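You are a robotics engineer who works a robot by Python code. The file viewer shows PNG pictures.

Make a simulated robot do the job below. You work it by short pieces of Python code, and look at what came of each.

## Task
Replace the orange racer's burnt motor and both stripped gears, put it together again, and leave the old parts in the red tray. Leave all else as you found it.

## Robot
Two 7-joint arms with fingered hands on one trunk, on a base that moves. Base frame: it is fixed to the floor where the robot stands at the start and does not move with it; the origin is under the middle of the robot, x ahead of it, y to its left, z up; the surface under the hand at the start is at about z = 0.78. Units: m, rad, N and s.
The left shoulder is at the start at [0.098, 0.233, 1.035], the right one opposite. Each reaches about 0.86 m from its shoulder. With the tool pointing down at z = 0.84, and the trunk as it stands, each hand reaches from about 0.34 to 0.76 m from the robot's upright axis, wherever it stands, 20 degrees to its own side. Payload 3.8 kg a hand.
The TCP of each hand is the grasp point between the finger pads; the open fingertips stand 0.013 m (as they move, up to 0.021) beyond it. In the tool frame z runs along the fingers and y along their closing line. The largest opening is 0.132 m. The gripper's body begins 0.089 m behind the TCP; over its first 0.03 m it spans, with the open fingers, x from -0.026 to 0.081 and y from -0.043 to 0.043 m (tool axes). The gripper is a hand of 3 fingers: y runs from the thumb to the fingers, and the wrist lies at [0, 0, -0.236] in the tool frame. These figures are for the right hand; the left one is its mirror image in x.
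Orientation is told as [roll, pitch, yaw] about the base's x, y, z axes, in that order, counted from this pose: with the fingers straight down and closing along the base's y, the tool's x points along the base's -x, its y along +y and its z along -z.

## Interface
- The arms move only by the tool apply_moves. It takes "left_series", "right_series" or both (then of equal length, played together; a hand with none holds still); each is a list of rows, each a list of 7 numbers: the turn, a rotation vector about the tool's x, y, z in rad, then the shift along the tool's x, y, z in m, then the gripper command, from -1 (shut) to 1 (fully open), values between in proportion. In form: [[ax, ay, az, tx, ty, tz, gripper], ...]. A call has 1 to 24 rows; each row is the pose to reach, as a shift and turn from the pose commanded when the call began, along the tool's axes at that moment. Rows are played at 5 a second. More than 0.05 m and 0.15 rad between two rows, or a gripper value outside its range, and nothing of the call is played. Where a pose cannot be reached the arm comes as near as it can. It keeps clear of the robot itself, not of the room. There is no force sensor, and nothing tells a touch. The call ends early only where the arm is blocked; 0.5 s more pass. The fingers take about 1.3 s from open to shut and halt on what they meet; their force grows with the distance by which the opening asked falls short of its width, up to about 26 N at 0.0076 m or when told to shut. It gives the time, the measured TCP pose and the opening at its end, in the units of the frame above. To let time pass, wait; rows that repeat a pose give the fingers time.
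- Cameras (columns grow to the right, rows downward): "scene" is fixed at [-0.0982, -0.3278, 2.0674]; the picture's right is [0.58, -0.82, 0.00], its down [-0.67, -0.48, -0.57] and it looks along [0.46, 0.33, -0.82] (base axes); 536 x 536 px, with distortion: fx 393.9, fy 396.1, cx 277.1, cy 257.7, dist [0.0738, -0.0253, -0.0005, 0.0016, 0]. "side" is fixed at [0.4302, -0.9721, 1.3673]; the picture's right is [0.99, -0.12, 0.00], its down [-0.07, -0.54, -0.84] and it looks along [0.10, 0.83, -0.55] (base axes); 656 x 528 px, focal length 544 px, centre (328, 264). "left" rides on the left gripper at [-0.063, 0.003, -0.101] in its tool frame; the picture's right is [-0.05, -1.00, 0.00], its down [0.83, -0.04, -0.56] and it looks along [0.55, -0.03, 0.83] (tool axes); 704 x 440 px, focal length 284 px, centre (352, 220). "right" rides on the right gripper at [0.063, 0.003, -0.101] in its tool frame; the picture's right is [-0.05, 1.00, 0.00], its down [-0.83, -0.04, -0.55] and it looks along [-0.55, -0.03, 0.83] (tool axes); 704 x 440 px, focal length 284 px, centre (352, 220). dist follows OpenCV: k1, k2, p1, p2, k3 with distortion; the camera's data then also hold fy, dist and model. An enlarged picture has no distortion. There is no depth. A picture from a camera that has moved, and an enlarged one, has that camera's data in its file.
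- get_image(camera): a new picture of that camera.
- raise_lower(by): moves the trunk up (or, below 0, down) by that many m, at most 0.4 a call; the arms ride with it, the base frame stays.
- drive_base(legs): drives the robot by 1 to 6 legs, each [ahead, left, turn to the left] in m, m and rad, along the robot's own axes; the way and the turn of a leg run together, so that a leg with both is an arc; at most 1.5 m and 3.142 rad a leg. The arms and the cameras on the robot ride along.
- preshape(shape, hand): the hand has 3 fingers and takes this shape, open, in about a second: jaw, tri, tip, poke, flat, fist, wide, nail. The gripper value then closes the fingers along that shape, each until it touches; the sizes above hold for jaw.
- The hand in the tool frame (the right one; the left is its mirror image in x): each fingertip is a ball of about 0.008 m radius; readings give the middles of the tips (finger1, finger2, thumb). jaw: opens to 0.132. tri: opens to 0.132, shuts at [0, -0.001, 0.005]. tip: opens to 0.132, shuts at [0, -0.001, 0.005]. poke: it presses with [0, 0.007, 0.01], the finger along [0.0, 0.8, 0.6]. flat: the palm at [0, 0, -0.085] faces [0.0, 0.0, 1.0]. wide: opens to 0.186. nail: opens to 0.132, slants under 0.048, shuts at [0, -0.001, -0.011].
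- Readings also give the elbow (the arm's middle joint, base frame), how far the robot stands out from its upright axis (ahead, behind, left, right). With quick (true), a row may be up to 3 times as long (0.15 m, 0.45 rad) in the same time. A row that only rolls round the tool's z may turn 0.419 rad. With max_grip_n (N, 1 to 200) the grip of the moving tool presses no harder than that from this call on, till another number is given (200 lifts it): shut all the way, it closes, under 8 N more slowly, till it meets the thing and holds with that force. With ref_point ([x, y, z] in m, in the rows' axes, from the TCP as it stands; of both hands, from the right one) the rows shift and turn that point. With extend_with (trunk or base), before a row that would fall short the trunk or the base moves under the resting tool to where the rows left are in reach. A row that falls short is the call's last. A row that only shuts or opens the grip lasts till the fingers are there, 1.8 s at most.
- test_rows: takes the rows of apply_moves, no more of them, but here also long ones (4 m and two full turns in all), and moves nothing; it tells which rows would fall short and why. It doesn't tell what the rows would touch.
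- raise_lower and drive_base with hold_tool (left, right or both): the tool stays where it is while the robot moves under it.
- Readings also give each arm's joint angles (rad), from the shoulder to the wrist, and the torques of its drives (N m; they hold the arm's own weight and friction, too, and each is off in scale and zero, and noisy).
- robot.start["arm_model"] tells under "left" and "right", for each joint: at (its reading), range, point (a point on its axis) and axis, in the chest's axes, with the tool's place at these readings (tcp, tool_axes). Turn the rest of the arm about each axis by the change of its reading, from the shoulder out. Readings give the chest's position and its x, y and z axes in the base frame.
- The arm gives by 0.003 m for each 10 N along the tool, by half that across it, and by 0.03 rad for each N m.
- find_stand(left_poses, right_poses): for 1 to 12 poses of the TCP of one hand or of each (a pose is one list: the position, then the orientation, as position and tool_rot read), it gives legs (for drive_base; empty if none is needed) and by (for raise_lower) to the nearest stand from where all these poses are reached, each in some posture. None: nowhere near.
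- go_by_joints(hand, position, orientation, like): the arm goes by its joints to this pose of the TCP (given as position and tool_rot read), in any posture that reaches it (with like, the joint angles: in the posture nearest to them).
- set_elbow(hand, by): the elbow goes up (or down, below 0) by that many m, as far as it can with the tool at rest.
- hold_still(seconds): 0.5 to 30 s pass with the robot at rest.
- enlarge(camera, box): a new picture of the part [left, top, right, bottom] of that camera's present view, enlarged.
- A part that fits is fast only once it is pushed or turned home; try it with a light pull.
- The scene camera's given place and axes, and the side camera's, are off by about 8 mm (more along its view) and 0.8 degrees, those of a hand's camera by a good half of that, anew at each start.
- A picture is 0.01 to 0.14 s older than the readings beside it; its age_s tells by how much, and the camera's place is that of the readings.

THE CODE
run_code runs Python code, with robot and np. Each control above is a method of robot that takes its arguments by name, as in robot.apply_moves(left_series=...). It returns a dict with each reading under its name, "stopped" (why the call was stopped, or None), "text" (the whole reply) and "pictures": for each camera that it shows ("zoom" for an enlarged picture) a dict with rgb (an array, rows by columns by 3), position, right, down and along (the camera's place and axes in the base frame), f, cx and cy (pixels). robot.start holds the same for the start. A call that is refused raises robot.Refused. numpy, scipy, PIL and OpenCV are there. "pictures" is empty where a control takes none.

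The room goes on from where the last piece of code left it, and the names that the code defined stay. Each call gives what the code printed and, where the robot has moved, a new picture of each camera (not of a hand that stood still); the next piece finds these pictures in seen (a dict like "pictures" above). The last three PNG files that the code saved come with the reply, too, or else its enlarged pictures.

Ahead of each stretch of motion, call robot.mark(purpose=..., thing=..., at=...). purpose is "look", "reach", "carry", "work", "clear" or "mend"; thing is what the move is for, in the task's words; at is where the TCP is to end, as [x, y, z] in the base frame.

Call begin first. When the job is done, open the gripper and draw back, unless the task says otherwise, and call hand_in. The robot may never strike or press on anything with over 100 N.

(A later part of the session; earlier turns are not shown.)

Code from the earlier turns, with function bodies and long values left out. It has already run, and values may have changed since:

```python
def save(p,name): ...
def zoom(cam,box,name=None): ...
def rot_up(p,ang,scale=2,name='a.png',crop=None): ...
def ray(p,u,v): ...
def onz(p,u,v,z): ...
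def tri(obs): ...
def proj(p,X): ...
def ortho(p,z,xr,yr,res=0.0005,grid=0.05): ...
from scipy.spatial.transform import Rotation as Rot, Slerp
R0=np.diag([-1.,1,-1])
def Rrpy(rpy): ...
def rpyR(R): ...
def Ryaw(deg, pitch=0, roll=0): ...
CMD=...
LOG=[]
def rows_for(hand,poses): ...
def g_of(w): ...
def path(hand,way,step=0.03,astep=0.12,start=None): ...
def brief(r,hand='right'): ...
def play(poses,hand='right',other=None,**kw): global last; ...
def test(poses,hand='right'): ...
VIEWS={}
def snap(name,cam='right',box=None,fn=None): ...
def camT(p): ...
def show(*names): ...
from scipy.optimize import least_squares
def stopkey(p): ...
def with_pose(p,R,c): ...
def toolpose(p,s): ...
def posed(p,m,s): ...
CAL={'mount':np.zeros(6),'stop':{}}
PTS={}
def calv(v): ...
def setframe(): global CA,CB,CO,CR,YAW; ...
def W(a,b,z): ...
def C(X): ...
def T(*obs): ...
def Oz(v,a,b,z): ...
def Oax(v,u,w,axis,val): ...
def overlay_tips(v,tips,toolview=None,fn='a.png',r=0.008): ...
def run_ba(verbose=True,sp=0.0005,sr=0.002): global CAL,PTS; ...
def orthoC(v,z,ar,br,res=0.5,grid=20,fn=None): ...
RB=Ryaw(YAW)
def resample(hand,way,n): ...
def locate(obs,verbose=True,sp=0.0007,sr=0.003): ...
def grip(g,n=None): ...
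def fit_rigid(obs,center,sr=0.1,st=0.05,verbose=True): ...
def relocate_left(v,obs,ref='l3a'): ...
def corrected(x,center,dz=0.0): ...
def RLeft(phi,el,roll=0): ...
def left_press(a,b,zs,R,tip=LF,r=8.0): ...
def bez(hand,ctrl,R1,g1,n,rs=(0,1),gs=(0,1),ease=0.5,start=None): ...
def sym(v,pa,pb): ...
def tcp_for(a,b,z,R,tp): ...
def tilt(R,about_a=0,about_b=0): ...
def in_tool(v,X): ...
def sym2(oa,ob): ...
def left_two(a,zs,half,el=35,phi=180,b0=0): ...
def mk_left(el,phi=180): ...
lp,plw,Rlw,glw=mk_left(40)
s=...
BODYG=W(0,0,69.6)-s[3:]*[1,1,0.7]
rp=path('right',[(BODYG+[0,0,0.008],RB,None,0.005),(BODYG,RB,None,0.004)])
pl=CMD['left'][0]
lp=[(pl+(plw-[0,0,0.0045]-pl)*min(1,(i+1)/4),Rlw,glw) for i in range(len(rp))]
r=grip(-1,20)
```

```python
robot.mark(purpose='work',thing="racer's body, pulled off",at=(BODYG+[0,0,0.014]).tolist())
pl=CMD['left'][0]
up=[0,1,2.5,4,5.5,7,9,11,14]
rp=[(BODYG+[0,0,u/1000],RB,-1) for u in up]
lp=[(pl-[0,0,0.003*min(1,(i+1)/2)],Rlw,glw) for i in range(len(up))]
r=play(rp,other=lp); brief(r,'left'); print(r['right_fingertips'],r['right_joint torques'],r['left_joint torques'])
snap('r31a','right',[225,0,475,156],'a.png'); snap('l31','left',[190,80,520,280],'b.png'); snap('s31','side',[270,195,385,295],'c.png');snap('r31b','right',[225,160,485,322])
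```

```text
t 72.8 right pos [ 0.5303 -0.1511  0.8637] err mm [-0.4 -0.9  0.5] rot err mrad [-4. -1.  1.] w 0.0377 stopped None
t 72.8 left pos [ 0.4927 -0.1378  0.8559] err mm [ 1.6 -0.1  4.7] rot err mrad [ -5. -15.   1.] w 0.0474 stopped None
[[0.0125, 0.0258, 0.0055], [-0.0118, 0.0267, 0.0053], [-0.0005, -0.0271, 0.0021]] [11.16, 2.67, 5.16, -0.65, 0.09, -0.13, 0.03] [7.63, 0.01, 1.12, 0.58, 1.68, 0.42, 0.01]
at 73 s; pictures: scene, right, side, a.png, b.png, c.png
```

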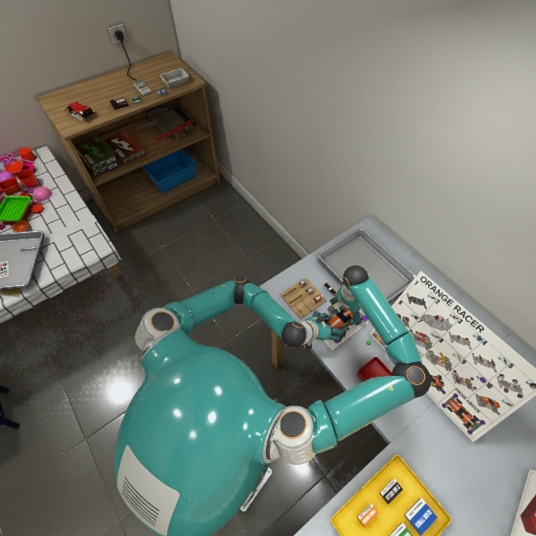

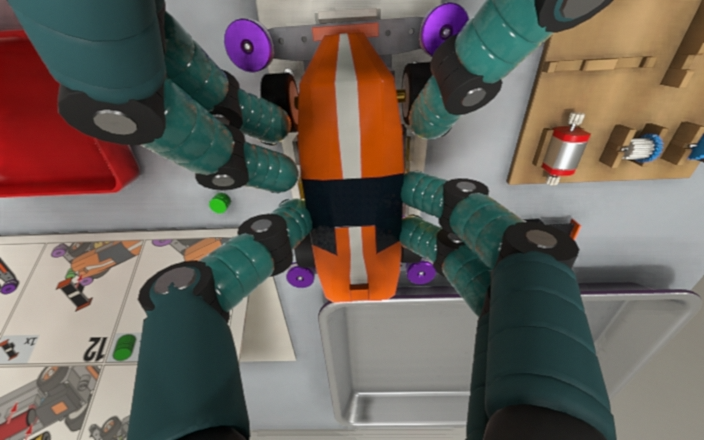

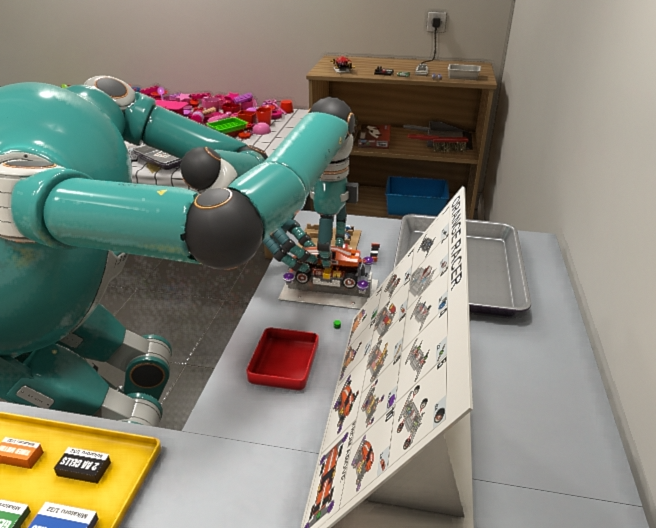

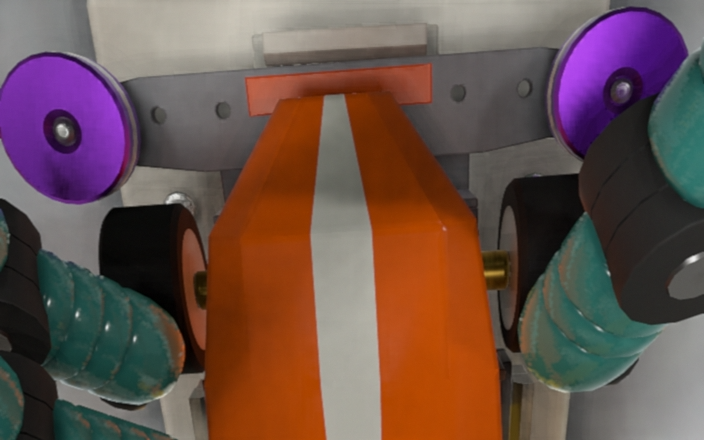

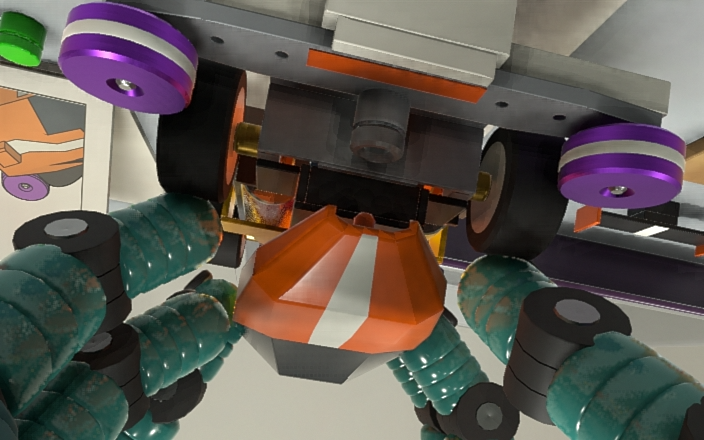

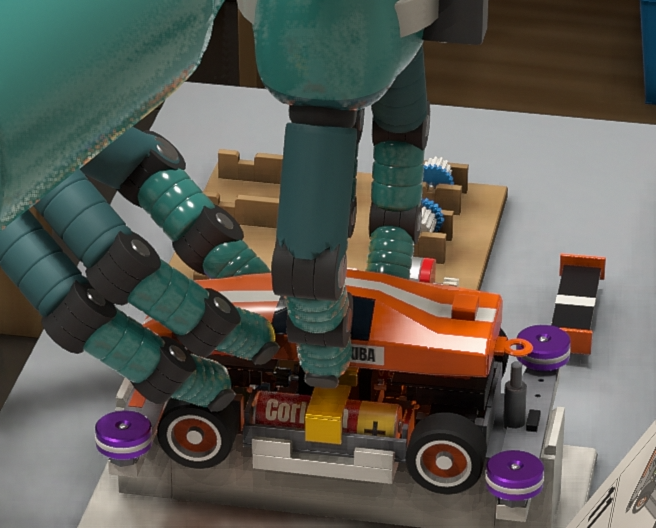

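```python
BP=(-35,-335)
p=CMD['right'][0]
robot.mark(purpose='carry',thing="racer's body",at=W(*BP,20).tolist())
rp=path('right',[(W(8,0,115),RB,-1,0.011)])
rp+=bez('right',[W(25,0,175),W(5,-110,190),W(-35,-335,150),W(*BP,42)],RB,-1,16,start=rp[-1],ease=0.4)
print([C(q[0]).tolist() for q in rp])
test(rp)
```

```text
[[2.5, 0.3, 93.8], [5.3, 0.1, 104.4], [8.0, 0.0, 115.0], [11.9, -3.7, 131.4], [13.5, -17.4, 146.8], [12.5, -38.7, 157.0], [9.8, -64.0, 162.7], [6.0, -91.8, 165.0], [1.6, -121.0, 164.6], [-3.1, -151.1, 161.7], [-8.2, -181.3, 156.4], [-13.2, -211.0, 149.0], [-18.2, -239.6, 139.4], [-22.8, -266.2, 127.5], [-27.0, -290.1, 113.3], [-30.6, -310.1, 96.8], [-33.2, -324.6, 78.3], [-34.6, -332.8, 59.2], [-35.0, -335.0, 42.0]]
every row is in reach
right fingertips at the last pose, as now bent (base frame): [[0.393, -0.431, 0.818], [0.416, -0.438, 0.818], [0.389, -0.485, 0.82]]
at 73 s; pictures: scene, side
```

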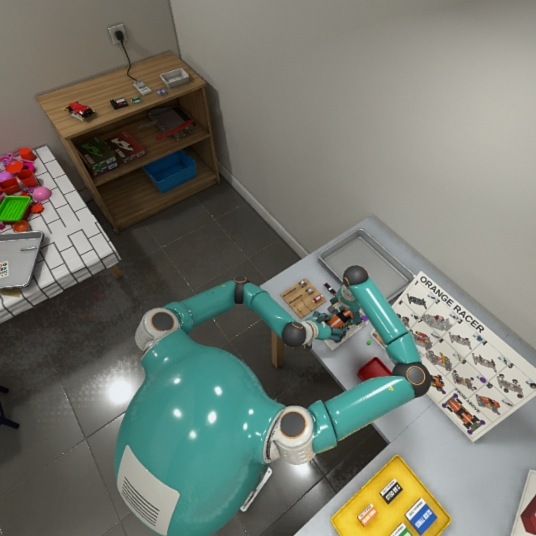

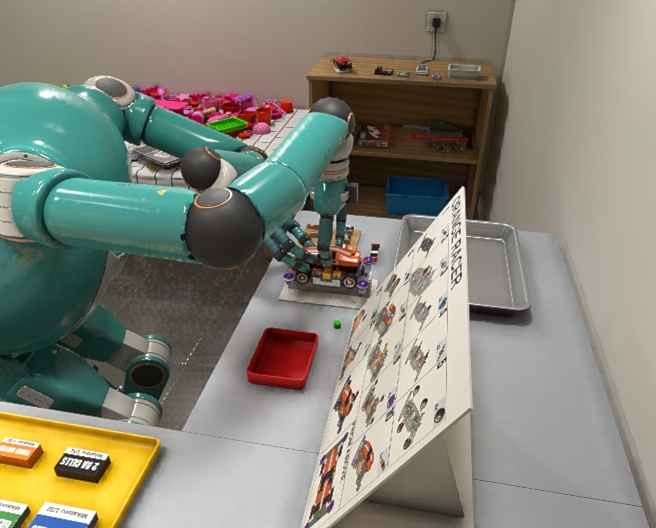

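```python
rp=path('right',[(W(9,0,117),RB,-1,0.012)])
rp+=bez('right',[W(30,5,190),W(10,-110,200),W(-35,-335,150),W(*BP,42)],RB,-1,16,start=rp[-1],ease=0.4)
r=play(rp); print(r['right_fingertips'],r['right_joint angles'])
snap('s32','side',[195,335,335,448],'a.png'); snap('s32b','side',[275,225,385,303],'b.png'); snap('c32','scene',[300,285,375,360],'c.png')
```

```text
t 77.1 right pos [ 0.3945 -0.4588  0.8225] err mm [-2.3  0.9  0.5] rot err mrad [-4.  1.  1.] w 0.0377 stopped None
[[0.0125, 0.0258, 0.0055], [-0.0118, 0.0267, 0.0053], [-0.0005, -0.0271, 0.0021]] [1.696, 2.066, -1.311, 2.046, 1.819, -1.321, -0.874]
at 77 s; pictures: scene, right, side, a.png, b.png, c.png
```

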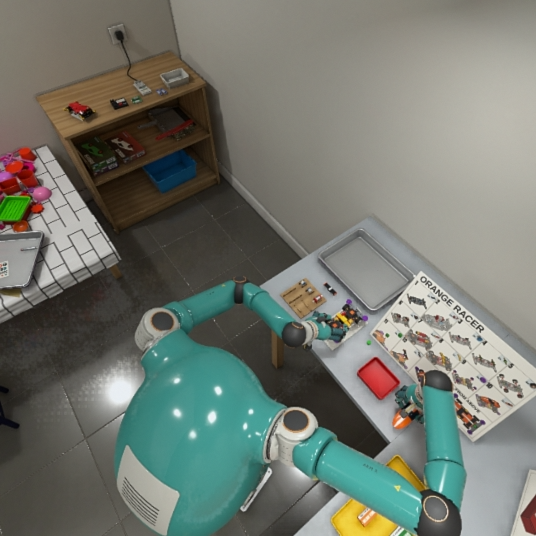

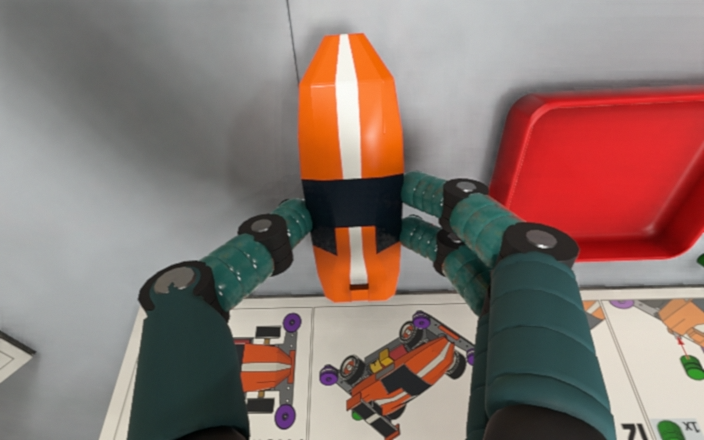

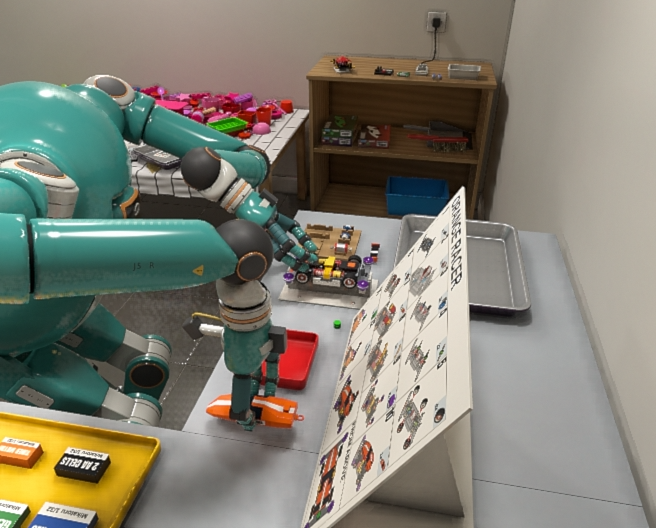

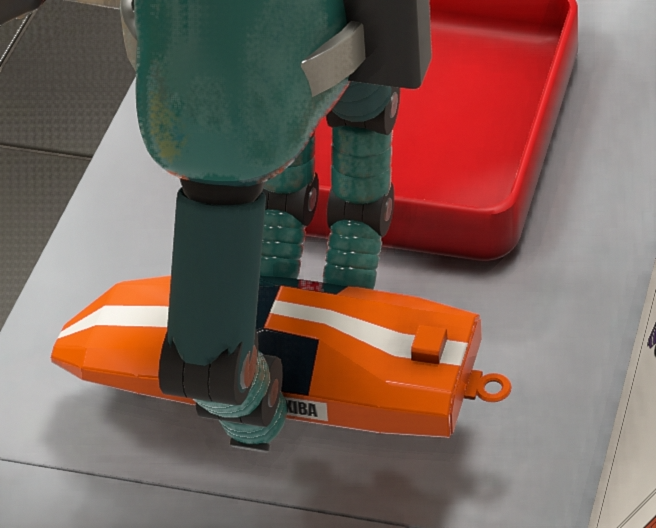

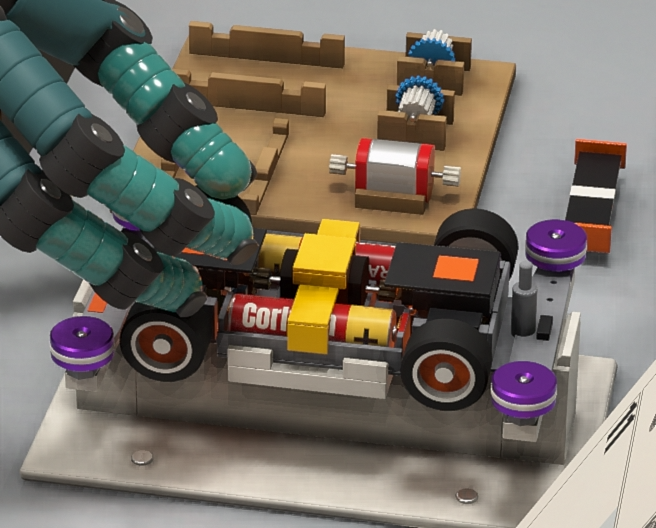

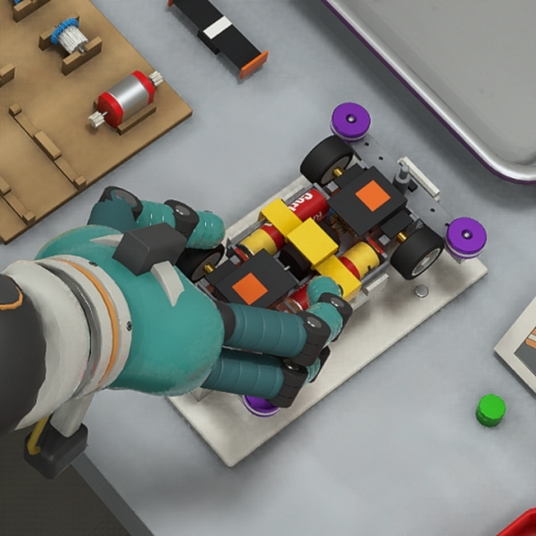

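```python
print('nose bot',Oax('s2a',106,246,1,-8),'rear bot',Oax('s2a',491,291,1,-19.3),'side',Oax('s2a',140,253,1,-18.5),Oax('s2a',200,257,1,-20.3),Oax('s2a',440,288,1,-20.5))
def locate_left(obs):
    return locate(obs)
locate([('l31','FR',123,85),('l31','FL',618,189),('l31',W(-67,18,43.3),502,104),('l31',W(-67,-18,43.3),282,55),('l31',W(-67,27,43.3),559,117),('l31',W(-67,-27,43.3),217,40)])
print('pin tip',Oax('l31',364,213,0,-56),'nose corners',Oax('l31',327,206,0,-63),Oax('l31',416,222,0,-63),'boss',Oax('l31',377,160,0,-52),Oax('l31',377,143,0,-60))
print(Oax('s32',450,436,1,-335-19.3),Oax('s32',52,358,1,-335-8),Oax('s32',493,387,1,-335))
```

```text
nose bot [-67.   -8.   52.3] rear bot [ 53.1 -19.3  58.5] side [-53.7 -18.5  58.1] [-34.7 -20.3  60.2] [ 38.1 -20.5  58.4]
rot mrad (car axes) [12.4 -3.3 -0.9] shift mm [-1.23 -0.88 -1.98] res px [-1.  0.  1.  2.  1. -0. -2. -1. -3. -1.  4.  1.]
pin tip [-56.    0.1  62.3] nose corners [-63.   -6.8  64.1] [-63.    7.8  63.9] boss [-52.    1.4  51.3] [-60.   -0.1  51.2]
[  16.5 -354.3   32.7] [-104.8 -343.    25.9] [  24.1 -335.    32.6]
at 77 s; pictures: none, as the robot has not moved
```

```python
RBODY=tilt(RB,0,5.2); BODY_PUT=W(*BP,16.8)
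r=play(path('right',[(W(*BP,24),RBODY,-1,0.006),(BODY_PUT,RBODY,-1,0.0025)])); print(r['right_joint torques'])
BB=[215,20,495,320]
snap('r33','right',BB,'a.png')
robot.mark(purpose='clear',thing="racer's body",at=W(*BP,60).tolist())
r=play([(BODY_PUT,RBODY,g_of(0.054))]*3)
snap('r34','right',BB,'b.png');snap('s34','side',[195,355,335,468],'c.png')
```

```text
t 78.6 right pos [ 0.3976 -0.459   0.7972] err mm [0.8 0.7 0.4] rot err mrad [-3. -1.  2.] w 0.0377 stopped None
[3.96, 5.16, 4.7, -1.46, 0.03, -0.08, 0.03]
t 80.2 right pos [ 0.3977 -0.459   0.7975] err mm [0.9 0.7 0.7] rot err mrad [-3. -1.  2.] w 0.0535 stopped None
at 80 s; pictures: scene, right, side, a.png, b.png, c.png
```

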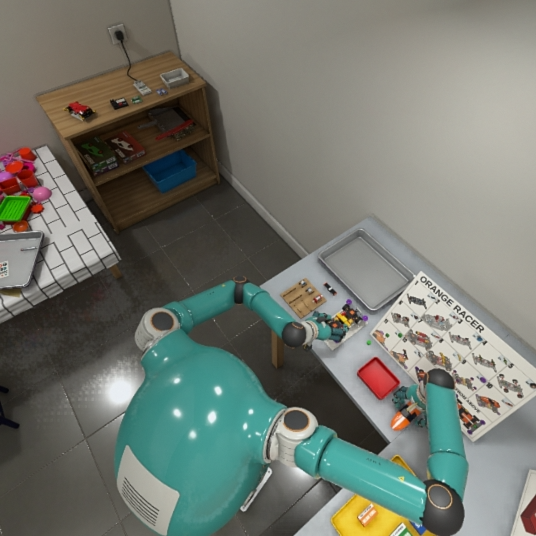

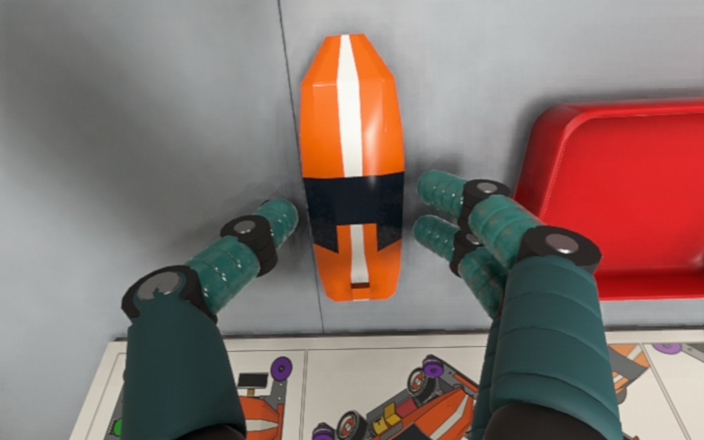

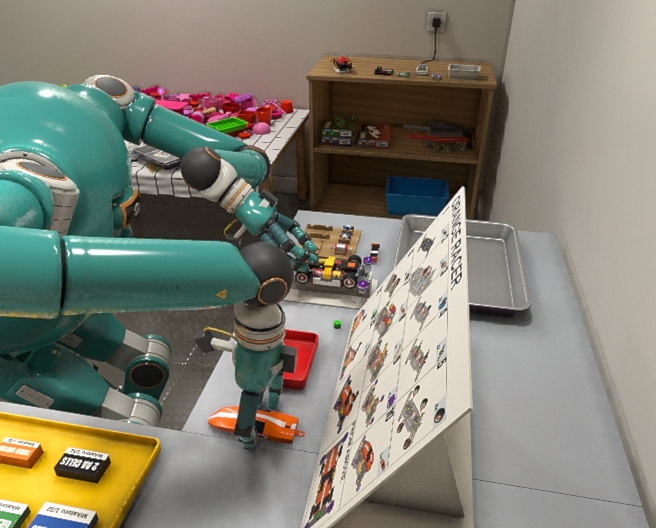

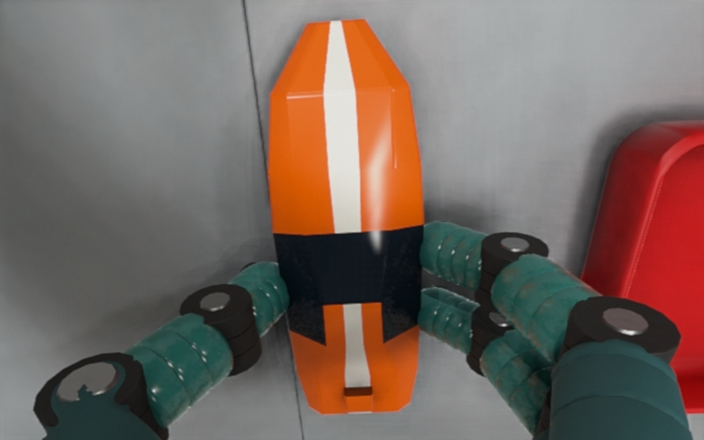

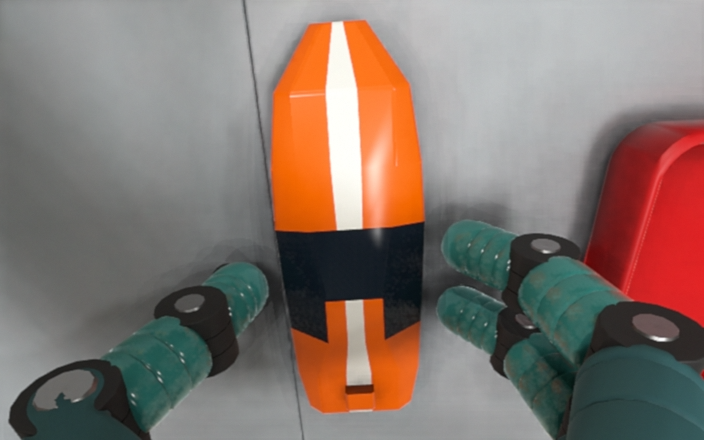

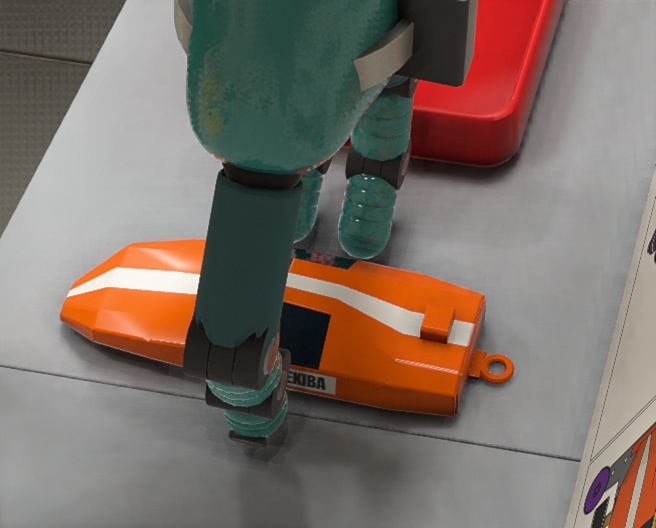

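```python
robot.mark(purpose='reach',thing='yellow battery clip',at=W(0,0,58).tolist())
rp=path('right',[(W(*BP,42),None,None,0.013)])
rp+=bez('right',[W(-30,-330,150),W(15,-120,190),W(5,0,180),W(0,0,95)],RB,g_of(0.074),16,start=rp[-1],ease=0.4,gs=(0.2,0.6))
test(rp)
r=play(rp); print(r['right_fingertips'])
snap('r35a','right',[225,0,475,156]); snap('r35b','right',[245,100,465,238],'a.png'); snap('r35c','right',[245,170,465,308],'b.png'); snap('r35d','right',[285,125,425,212],'c.png')
```

```text
every row is in reach
right fingertips at the last pose, as now bent (base frame): [[0.53, -0.114, 0.871], [0.553, -0.121, 0.871], [0.52, -0.184, 0.872]]
t 84.2 right pos [ 0.5301 -0.1499  0.875 ] err mm [-0.6  0.8  0. ] rot err mrad [-0.  2.  2.] w 0.0728 stopped None
[[0.0116, 0.0452, 0.0044], [-0.0121, 0.0454, 0.0048], [-0.0001, -0.0447, 0.0045]]
at 84 s; pictures: scene, right, side, a.png, b.png, c.png
```

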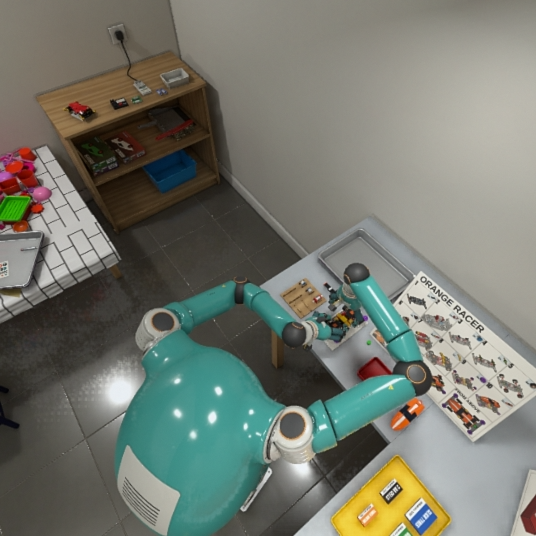

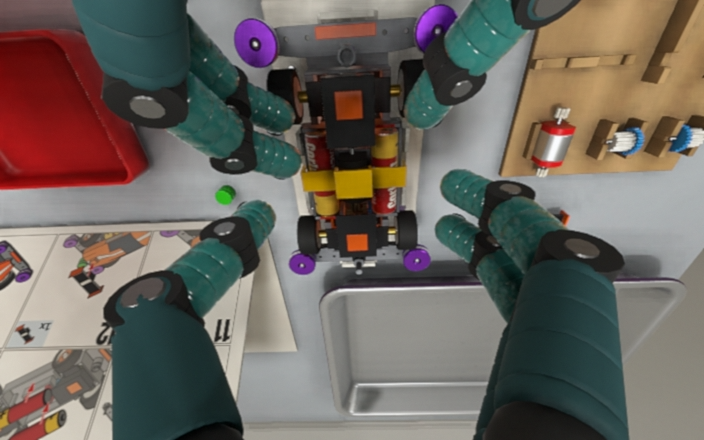

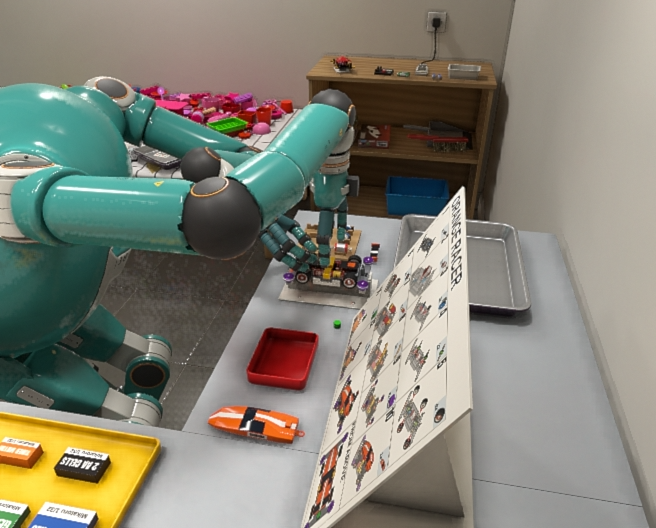

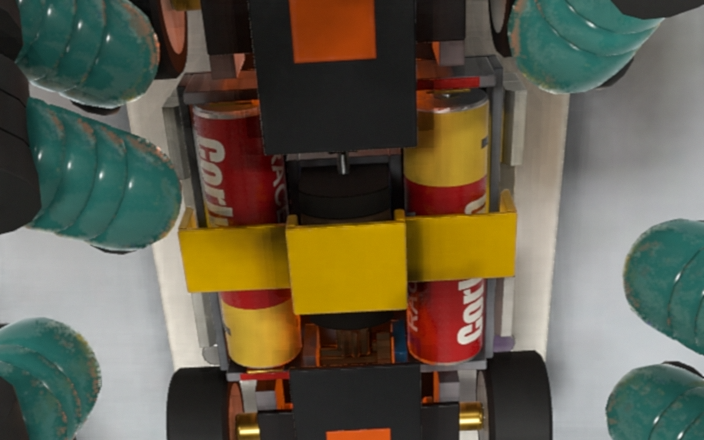

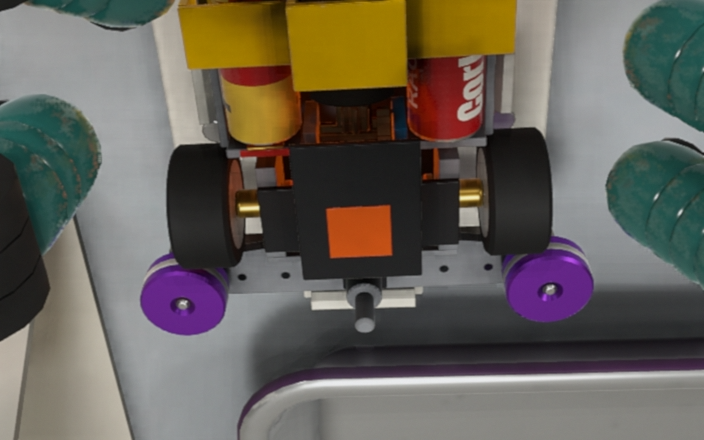

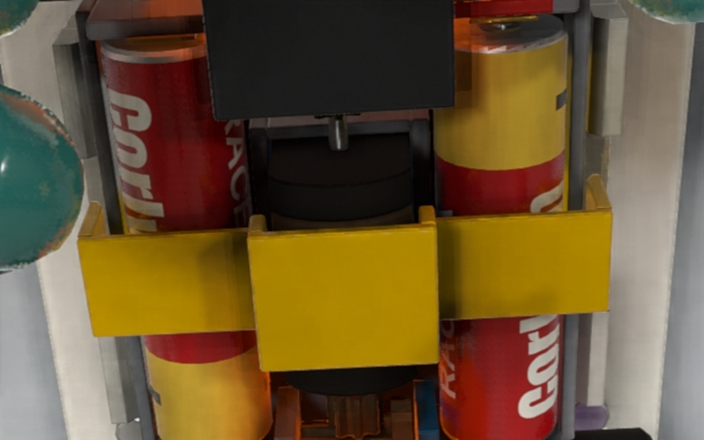

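```python
MODEL={'FL':(-66.2,40,53),'FR':(-66.2,-40,53),'RL':(66.2,40,53),'RR':(66.2,-40,53)}
CH=np.zeros(3) # da, db (mm), dtheta (deg)
def chR(ch=None):
    ch=CH if ch is None else ch; return CR@Rot.from_euler('z',ch[2],degrees=True).as_matrix()
def WC(a,b,z,ch=None):
    ch=CH if ch is None else ch; return W(ch[0],ch[1],0)+chR(ch)@np.array([a,b,z])/1000
def CC(X): return np.round((np.array(X)-W(CH[0],CH[1],0))@chR()*1000,1)
def fit_ch(obs,fixed=(),sp=0.0007,sr=0.002,prior=(1.0,1.0,1.0),verbose=True):
    """obs: (view, model name or chassis xyz, u, v); fixed: (view, PTS name or world, u, v). Hand stops are refit too."""
    global CH
    keys=sorted({stopkey(VIEWS[o[0]]) for o in list(obs)+list(fixed) if VIEWS[o[0]]['cam'] in('right','left')},key=str); ch0=CH.copy()
    def cam(v,x):
        p=VIEWS[v]; k=stopkey(p)
        return posed(p,CAL['mount'],x[3+6*keys.index(k):9+6*keys.index(k)]) if k in keys else calv(v)
    def f(x):
        ch=x[:3]*1000
        res=[(proj(cam(v,x),WC(*(MODEL[m] if isinstance(m,str) else m),ch))-[a,b])/1.2 for v,m,a,b in obs]
        res+=[(proj(cam(v,x),PTS[m] if isinstance(m,str) else m)-[a,b])/1.5 for v,m,a,b in fixed]
        res+=[(ch-ch0)/np.array(prior)]+[x[3+6*i:9+6*i]/(np.r_[[sr]*3,[sp]*3] if k[0]=='right' else np.r_[[0.012]*3,[0.006]*3]) for i,k in enumerate(keys)]
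        return np.concatenate(res)
    sol=least_squares(f,np.r_[CH/1000,np.zeros(6*len(keys))],x_scale=0.001); CH=sol.x[:3]*1000
    for i,k in enumerate(keys): CAL['stop'][k]=sol.x[3+6*i:9+6*i]
    if verbose:
        print('chassis',np.round(CH,2),'res',np.round(sol.fun[:2*(len(obs)+len(fixed))]*1.2,0))
        for k in keys: s=CAL['stop'][k]; print(' ',k[0],'rot mrad',np.round(s[:3]@CR*1000,1),'shift',np.round(s[3:]@CR*1000,2))
def TCc(*obs):
    X,e=tri([(calv(v),a,b) for v,a,b in obs]); return CC(X),e
def Oc(v,u,w,axis,val):
    o,d=ray(calv(v),u,w); o=(o-W(CH[0],CH[1],0))@chR()*1000; d=d@chR(); return np.round(o+d*(val-o[axis])/d[axis],1)
def symc(oa,ob):
    def f(x): return np.concatenate([proj(calv(v),WC(x[0],x[1],x[2]))-[u,w] for v,u,w in oa]+[proj(calv(v),WC(x[0],-x[1],x[2]))-[u,w] for v,u,w in ob])
    s=least_squares(f,[0,10,60.]); return np.round(s.x,1),np.round(s.fun,0)
snap('s35','side',[275,225,385,303],'b.png'); save(VIEWS['r35a'],'a.png'); snap('l35','left',[190,60,520,260],'c.png')
```

```text
at 84 s; pictures: b.png, a.png, c.png
```

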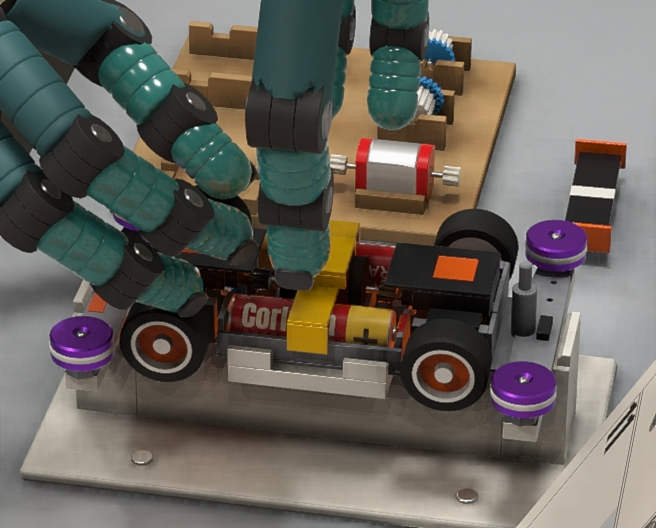

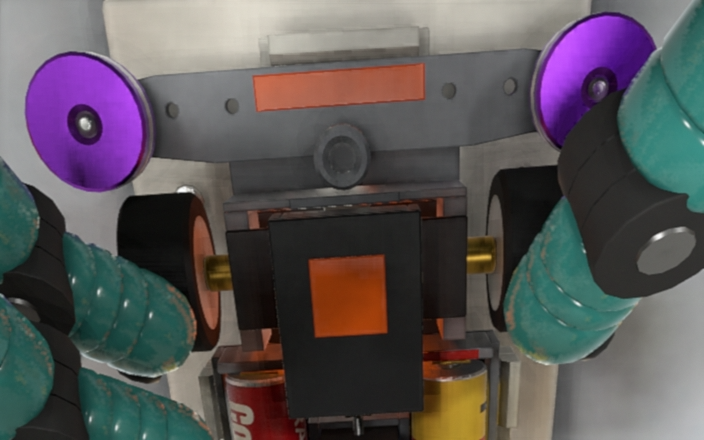

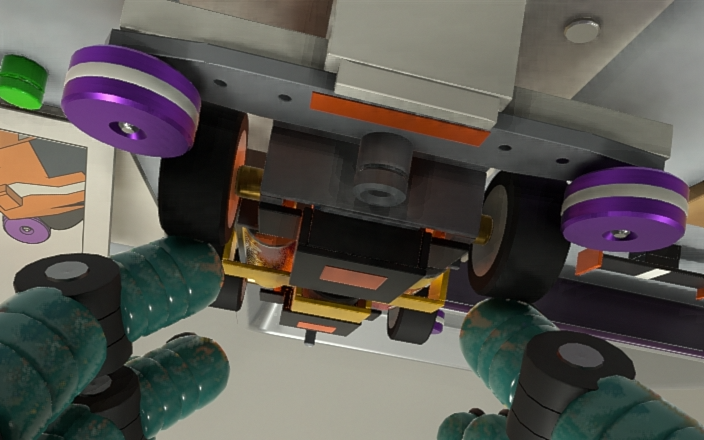

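```python
fit_ch([('s35','FR',81,335),('s35','RL',556,234),('s35','RR',524,380),('c32','RL',351,119),('c32','RR',466,236),('r35a','FR',86,123),('r35a','FL',598,87),('r35c','RR',182,304),('r35c','RL',550,290)])
print('clip outer top front',symc([('r35d',612,208)],[('r35d',79,239),('s32b',288,321)]),'rear',symc([('r35d',608,311)],[('r35d',92,336),('s32b',327,324)]))
print('clip mid top front',symc([('r35d',437,222),('s32b',305,234)],[('r35d',248,230),('s32b',294,267)]),'rear',symc([('r35d',438,362),('s32b',353,237)],[('r35d',259,371),('s32b',346,270)]))
print('clip leg bottom',Oc('s32b',288,350,1,-29.6),Oc('s32b',327,353,1,-29.6))
print('wall top',Oc('s32b',260,334,1,-28),Oc('s32b',350,342,1,-28),'wall in r35',Oc('r35d',586,100,2,47),Oc('r35d',570,100,2,47),Oc('r35d',88,100,2,47))
print('guide',Oc('s32b',228,347,1,-31),Oc('s32b',271,350,1,-31),Oc('s32b',228,377,1,-31))
print('rear cover front',symc([('r35c',421,142),('s32b',397,244)],[('r35c',289,146),('s32b',383,285)]),'rear',symc([('r35c',420,274),('s32b',501,251)],[('r35c',303,279),('s32b',491,293)]))
print('front cover front',symc([('r35a',421,211)],[('r35a',269,220)]),'rear',symc([('r35a',423,411),('r35d',454,105)],[('r35a',288,418),('r35d',214,119)]))
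print('cover wings',symc([('r35a',467,215)],[('r35a',226,231)]),symc([('r35a',466,317)],[('r35a',234,331)]),symc([('r35c',459,178)],[('r35c',259,188)]),symc([('r35c',458,243)],[('r35c',265,253)]))
print('batt L edges',Oc('r35d',567,100,2,48),Oc('r35d',433,150,2,48),'R',Oc('r35d',113,150,2,48),Oc('r35d',250,180,2,48))
print('batt ends',Oc('s32b',232,310,1,-20),Oc('s32b',391,325,1,-20),'top',Oc('s32b',260,295,1,-16))
```

```text
chassis [-0.61 -0.51  0.58] res [-0. -1.  0.  2. -0. -0.  0.  0.  0. -1. -1.  0.  1.  0.  1.  0. -1. -0.]
  right rot mrad [-0.2  1.   0.7] shift [ 0.06 -0.01  0.81]
clip outer top front (array([-6. , 28.8, 57.2]), array([-1.,  2., -1., -1., -1.,  1.])) rear (array([ 5.8, 29. , 57.7]), array([-0., -0.,  0.,  0., -1.,  0.]))
clip mid top front (array([-8.4,  9.8, 63.4]), array([-2.,  0., -2.,  1., -1.,  2., -3.,  2.])) rear (array([ 7.5,  9.7, 64.6]), array([ 1.,  1.,  1., -0.,  1.,  0., -3.,  1.]))
clip leg bottom [ -5.6 -29.6  47.6] [  6.2 -29.6  48. ]
wall top [-14.4 -28.   51.3] [ 12.8 -28.   51.7] wall in r35 [-14.6  27.2  47. ] [-14.7  25.5  47. ] [-17.7 -27.4  47. ]
guide [-23.6 -31.   47.5] [-10.5 -31.   48. ] [-23.7 -31.   36.6]
rear cover front (array([20.3, 12. , 62.4]), array([-1., -1., -0., -1., -1.,  1.,  1.,  0.])) rear (array([51.9, 11.7, 62.9]), array([ 1.,  1., -1.,  1.,  1.,  1., -2.,  1.]))
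front cover front (array([-51.2,  12.3,  56.5]), array([-0., -0.,  0.,  0.])) rear (array([-20.8,  11.8,  64. ]), array([ 0., -1., -0.,  1.,  1., -0., -0., -0.]))
cover wings (array([-49.7,  20.1,  53. ]), array([ 0.,  0., -0., -0.])) (array([-36.9,  18.6,  67.6]), array([ 0.,  0., -0., -0.])) (array([39.6, 20.7, 47.4]), array([ 0.,  1., -0., -1.])) (array([48.5, 19.6, 57.7]), array([ 0.,  1., -0., -1.]))
batt L edges [-15.1  25.   48. ] [-10.2  10.3  48. ] R [-12.3 -25.3  48. ] [ -7.9 -10.4  48. ]
batt ends [-24.5 -20.   53.4] [ 23.8 -20.   53.8] top [-16.7 -16.   57.1]
at 84 s; pictures: none, as the robot has not moved
```

```python
def RCh(yaw=0,pitch=0,roll=0):
    """hand orientation in the chassis frame: yaw, then pitch about b, roll about a"""
    M=chR(); return M@Rot.from_euler('x',roll,degrees=True).as_matrix()@Rot.from_euler('y',pitch,degrees=True).as_matrix()@Rot.from_euler('z',yaw,degrees=True).as_matrix()@R0
BIAS=np.array([0,0,0.0007])
def tcpc(a,b,z,R,tp,bias=True): return WC(a,b,z)-R@np.array(tp)/1000-(BIAS if bias else 0)
RCLIP=RCh(9.4,18); CLIP_TP=[-6.1,-0.3,4.6]
CLIPG=tcpc(0,0,53.5,RCLIP,CLIP_TP)
def tipsC(p,R,w): return [CC(p+BIAS+R@np.array(t)/1000).tolist() for t in ([12.2,w/2+7.8,5],[-12.2,w/2+7.8,5],[0,-w/2-9,4.2])]
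print(tipsC(CLIPG,RCLIP,57),tipsC(CLIPG,RCLIP,68))
robot.mark(purpose='reach',thing='yellow battery clip',at=CLIPG.tolist())
rp=path('right',[(CLIPG+[0,0,0.016],RCLIP,g_of(0.068),0.006),(CLIPG,RCLIP,None,0.004)])
test(rp)
r=play(rp); print(r['right_fingertips'],r['right_joint torques'])
snap('r36','right',[215,110,495,285],'a.png'); snap('s36','side',[290,225,370,295],'b.png')
```

```text
[[-23.0, 33.1, 60.5], [-0.1, 37.1, 53.1], [0.2, -37.7, 53.9]] [[-23.8, 38.5, 60.8], [-0.9, 42.5, 53.4], [1.0, -43.1, 53.6]]
every row is in reach
right fingertips at the last pose, as now bent (base frame): [[0.519, -0.104, 0.841], [0.542, -0.107, 0.834], [0.518, -0.195, 0.834]]
t 86.3 right pos [ 0.5249 -0.1501  0.841 ] err mm [-0.8  0.3  2. ] rot err mrad [0. 1. 4.] w 0.0697 stopped None
[[0.012, 0.0441, 0.0061], [-0.0127, 0.0421, 0.0049], [-0.0003, -0.0436, 0.0041]] [11.83, 2.93, 4.89, 0.72, 0.32, -0.08, 0.0]
at 86 s; pictures: scene, right, side, a.png, b.png
```

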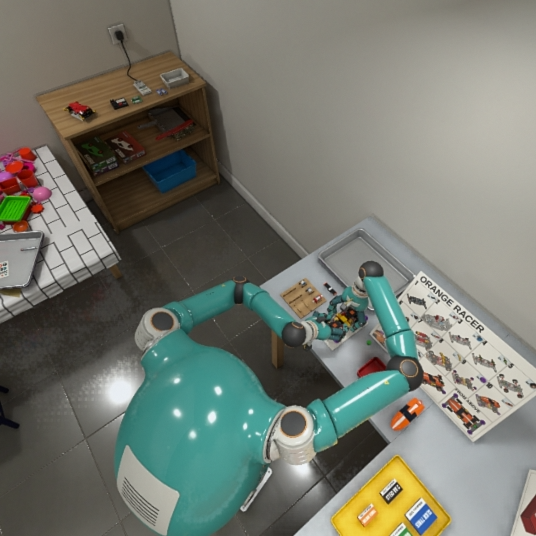

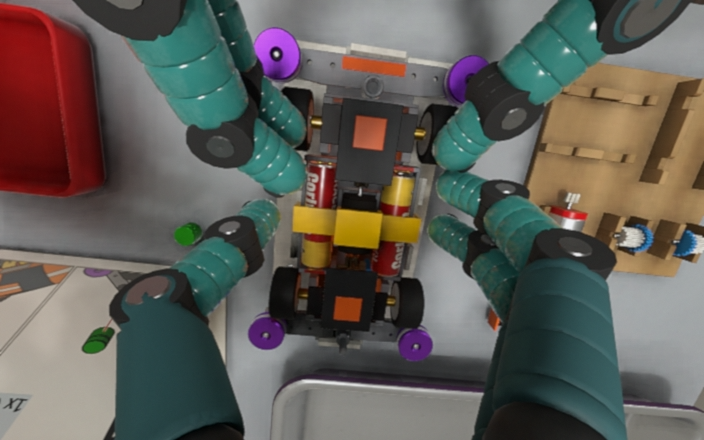

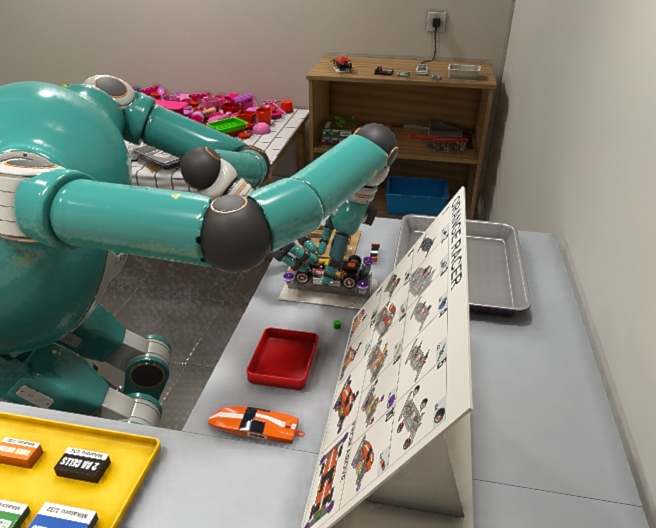

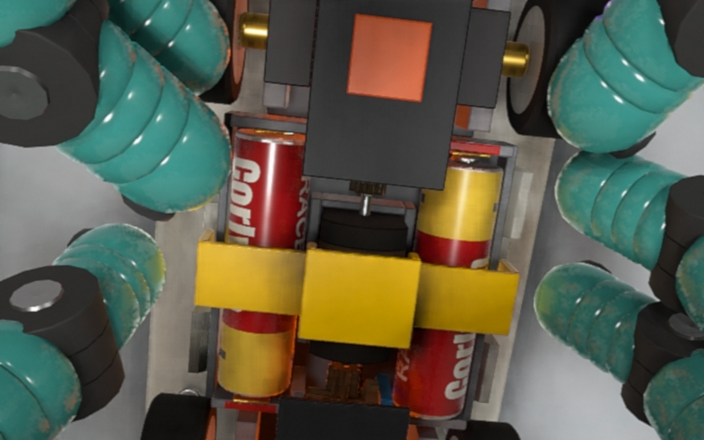

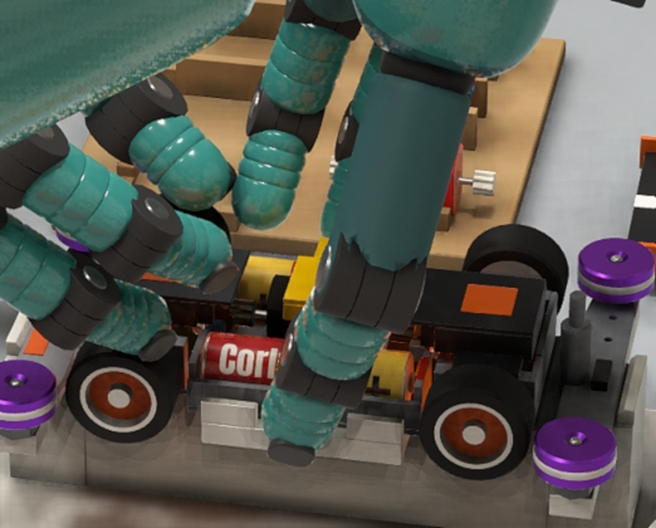

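```python
pl=CMD['left'][0]; d=CR@np.array([-0.0045,0,0])
lp=[(pl+[0,0,0.004],Rlw,glw),(pl+d+[0,0,0.004],Rlw,glw),(pl+d,Rlw,glw)]
CLIPG=CLIPG+CR@np.array([0.0015,0,-0.0007])
rp=[(CLIPG,RCLIP,g_of(0.068))]*3
r=play(rp,other=lp); brief(r,'left'); print(r['right_fingertips'],r['left_joint torques'])
gcl=g_of(0.051)
r=grip(gcl,18)
snap('r37','right',[215,110,495,285],'a.png'); snap('s37','side',[290,225,370,295],'b.png')
```

```text
t 87.4 right pos [ 0.5261 -0.1511  0.8389] err mm [-1.  -0.3  0.6] rot err mrad [-0. -1.  3.] w 0.0684 stopped None
t 87.4 left pos [ 0.4873 -0.1369  0.8594] err mm [ 0.5 -0.6  8.2] rot err mrad [ -6. -12.  -1.] w 0.0483 stopped None
[[0.0123, 0.0432, 0.0049], [-0.0127, 0.0421, 0.0049], [-0.0003, -0.0436, 0.0041]] [6.29, 0.61, 0.59, 0.16, 1.79, 0.35, 0.1]
t 88.8 right pos [ 0.5259 -0.1514  0.8389] err mm [-1.2 -0.6  0.6] rot err mrad [1. 0. 2.] w 0.0506 stopped None
[[0.0119, 0.0311, 0.005], [-0.0116, 0.035, 0.0051], [0.0002, -0.0341, 0.0033]] [12.14, 2.71, 5.51, -0.03, 0.3, 0.15, -0.02]
at 89 s; pictures: scene, right, left, side, a.png, b.png
```

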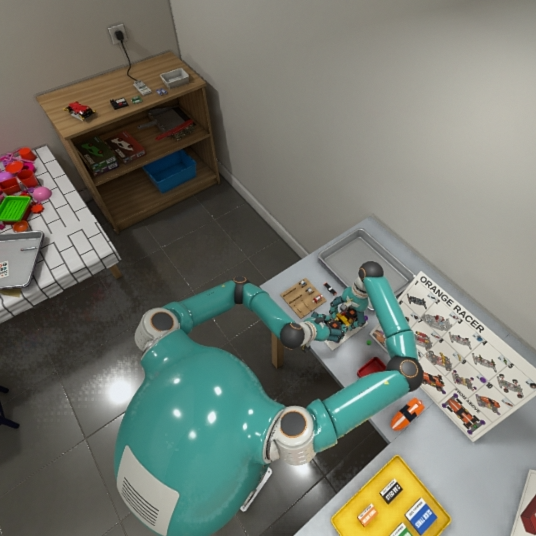

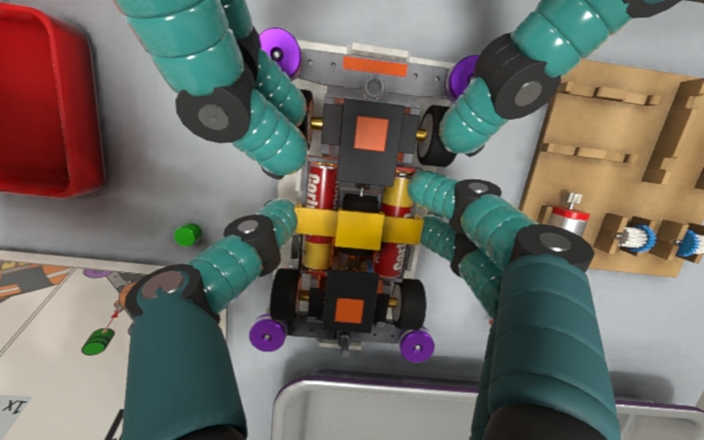

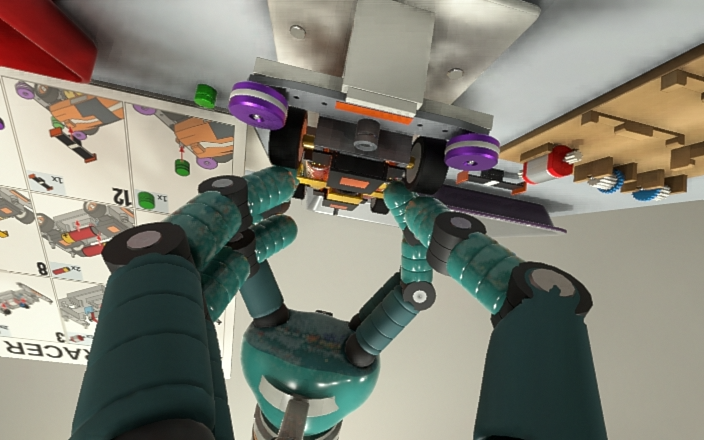

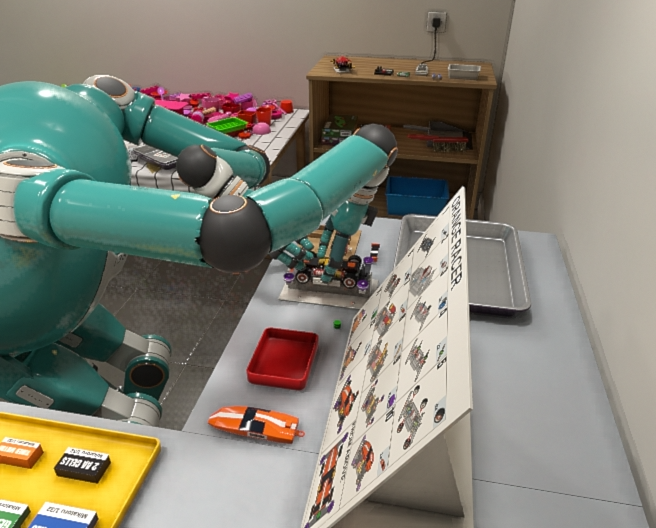

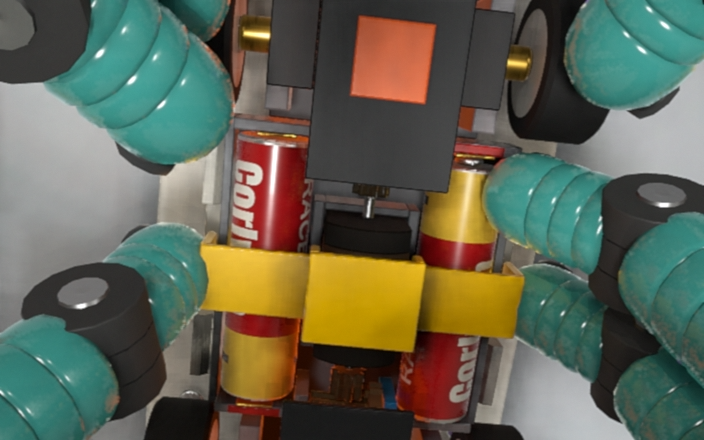

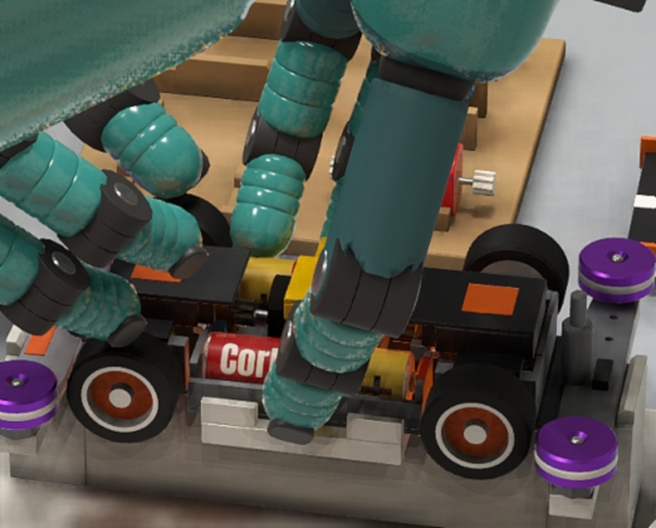

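```python
snap('l37','left',[190,60,520,260],'a.png'); snap('s37b','side',[255,205,335,295],'b.png')
print(last['left_position'],last['left_joint angles'],last['left_joint torques'],last['left_fingertips'],last['left_elbow'],CMD['left'][0])
for h,c,r_ in LOG[-12:]: print(r_['t'],r_['left_position'],r_['left_joint angles'],r_['left_joint torques'])
```

```text
[0.4856, -0.1374, 0.8593] [1.686, 0.262, -1.021, 2.007, -2.833, 1.887, 3.019] [6.6, 0.14, 0.64, -1.13, 1.82, 0.36, 0.15] [[-0.0117, 0.0318, 0.0052], [0.0119, 0.0319, 0.005], [-0.0003, -0.0333, 0.0043]] [0.3897, 0.1853, 0.8974] [ 0.4868 -0.1363  0.8512]
64.3 [0.5375, -0.15, 0.8777] [1.874, 0.482, -1.173, 1.948, -2.66, 1.482, 2.894] [8.58, 3.49, 1.71, -0.72, 1.06, 0.18, 0.01]
67.5 [0.4899, -0.1384, 0.8625] [1.705, 0.262, -1.005, 1.99, -2.805, 1.887, 3.011] [11.89, 2.21, 4.07, 1.39, -0.67, -0.23, 0.04]
69.2 [0.4921, -0.1377, 0.8565] [1.693, 0.264, -1.018, 1.988, -2.824, 1.871, 3.014] [9.56, 1.32, 2.26, 1.19, 0.41, 0.12, 0.04]
70.7 [0.4921, -0.1379, 0.8565] [1.691, 0.265, -1.018, 1.988, -2.824, 1.871, 3.014] [9.27, 1.31, 2.28, 0.93, 0.44, 0.16, 0.06]
72.8 [0.4927, -0.1378, 0.8559] [1.689, 0.265, -1.023, 1.986, -2.833, 1.866, 3.014] [7.63, 0.01, 1.12, 0.58, 1.68, 0.42, 0.01]
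77.1 [0.4929, -0.138, 0.8558] [1.684, 0.267, -1.026, 1.984, -2.834, 1.861, 3.016] [7.87, -0.77, 1.29, 1.2, 1.58, 0.49, 0.04]
78.6 [0.4926, -0.1383, 0.856] [1.684, 0.267, -1.025, 1.986, -2.834, 1.859, 3.016] [7.61, 0.5, 1.12, 0.86, 1.6, 0.5, 0.05]
80.2 [0.4927, -0.1382, 0.8558] [1.686, 0.265, -1.026, 1.984, -2.834, 1.861, 3.016] [7.1, 0.02, 1.11, 1.21, 1.64, 0.48, 0.15]
84.2 [0.4928, -0.1382, 0.8558] [1.695, 0.265, -1.019, 1.986, -2.831, 1.869, 3.012] [7.19, 0.55, 1.27, 1.34, 1.57, 0.48, 0.03]
86.3 [0.4926, -0.138, 0.856] [1.684, 0.267, -1.025, 1.986, -2.834, 1.859, 3.016] [7.7, -0.52, 0.78, 0.79, 1.64, 0.43, 0.06]
87.4 [0.4873, -0.1369, 0.8594] [1.684, 0.262, -1.023, 2.005, -2.833, 1.883, 3.021] [6.29, 0.61, 0.59, 0.16, 1.79, 0.35, 0.1]
88.8 [0.4856, -0.1374, 0.8593] [1.686, 0.262, -1.021, 2.007, -2.833, 1.887, 3.019] [6.6, 0.14, 0.64, -1.13, 1.82, 0.36, 0.15]
at 89 s; pictures: a.png, b.png
```

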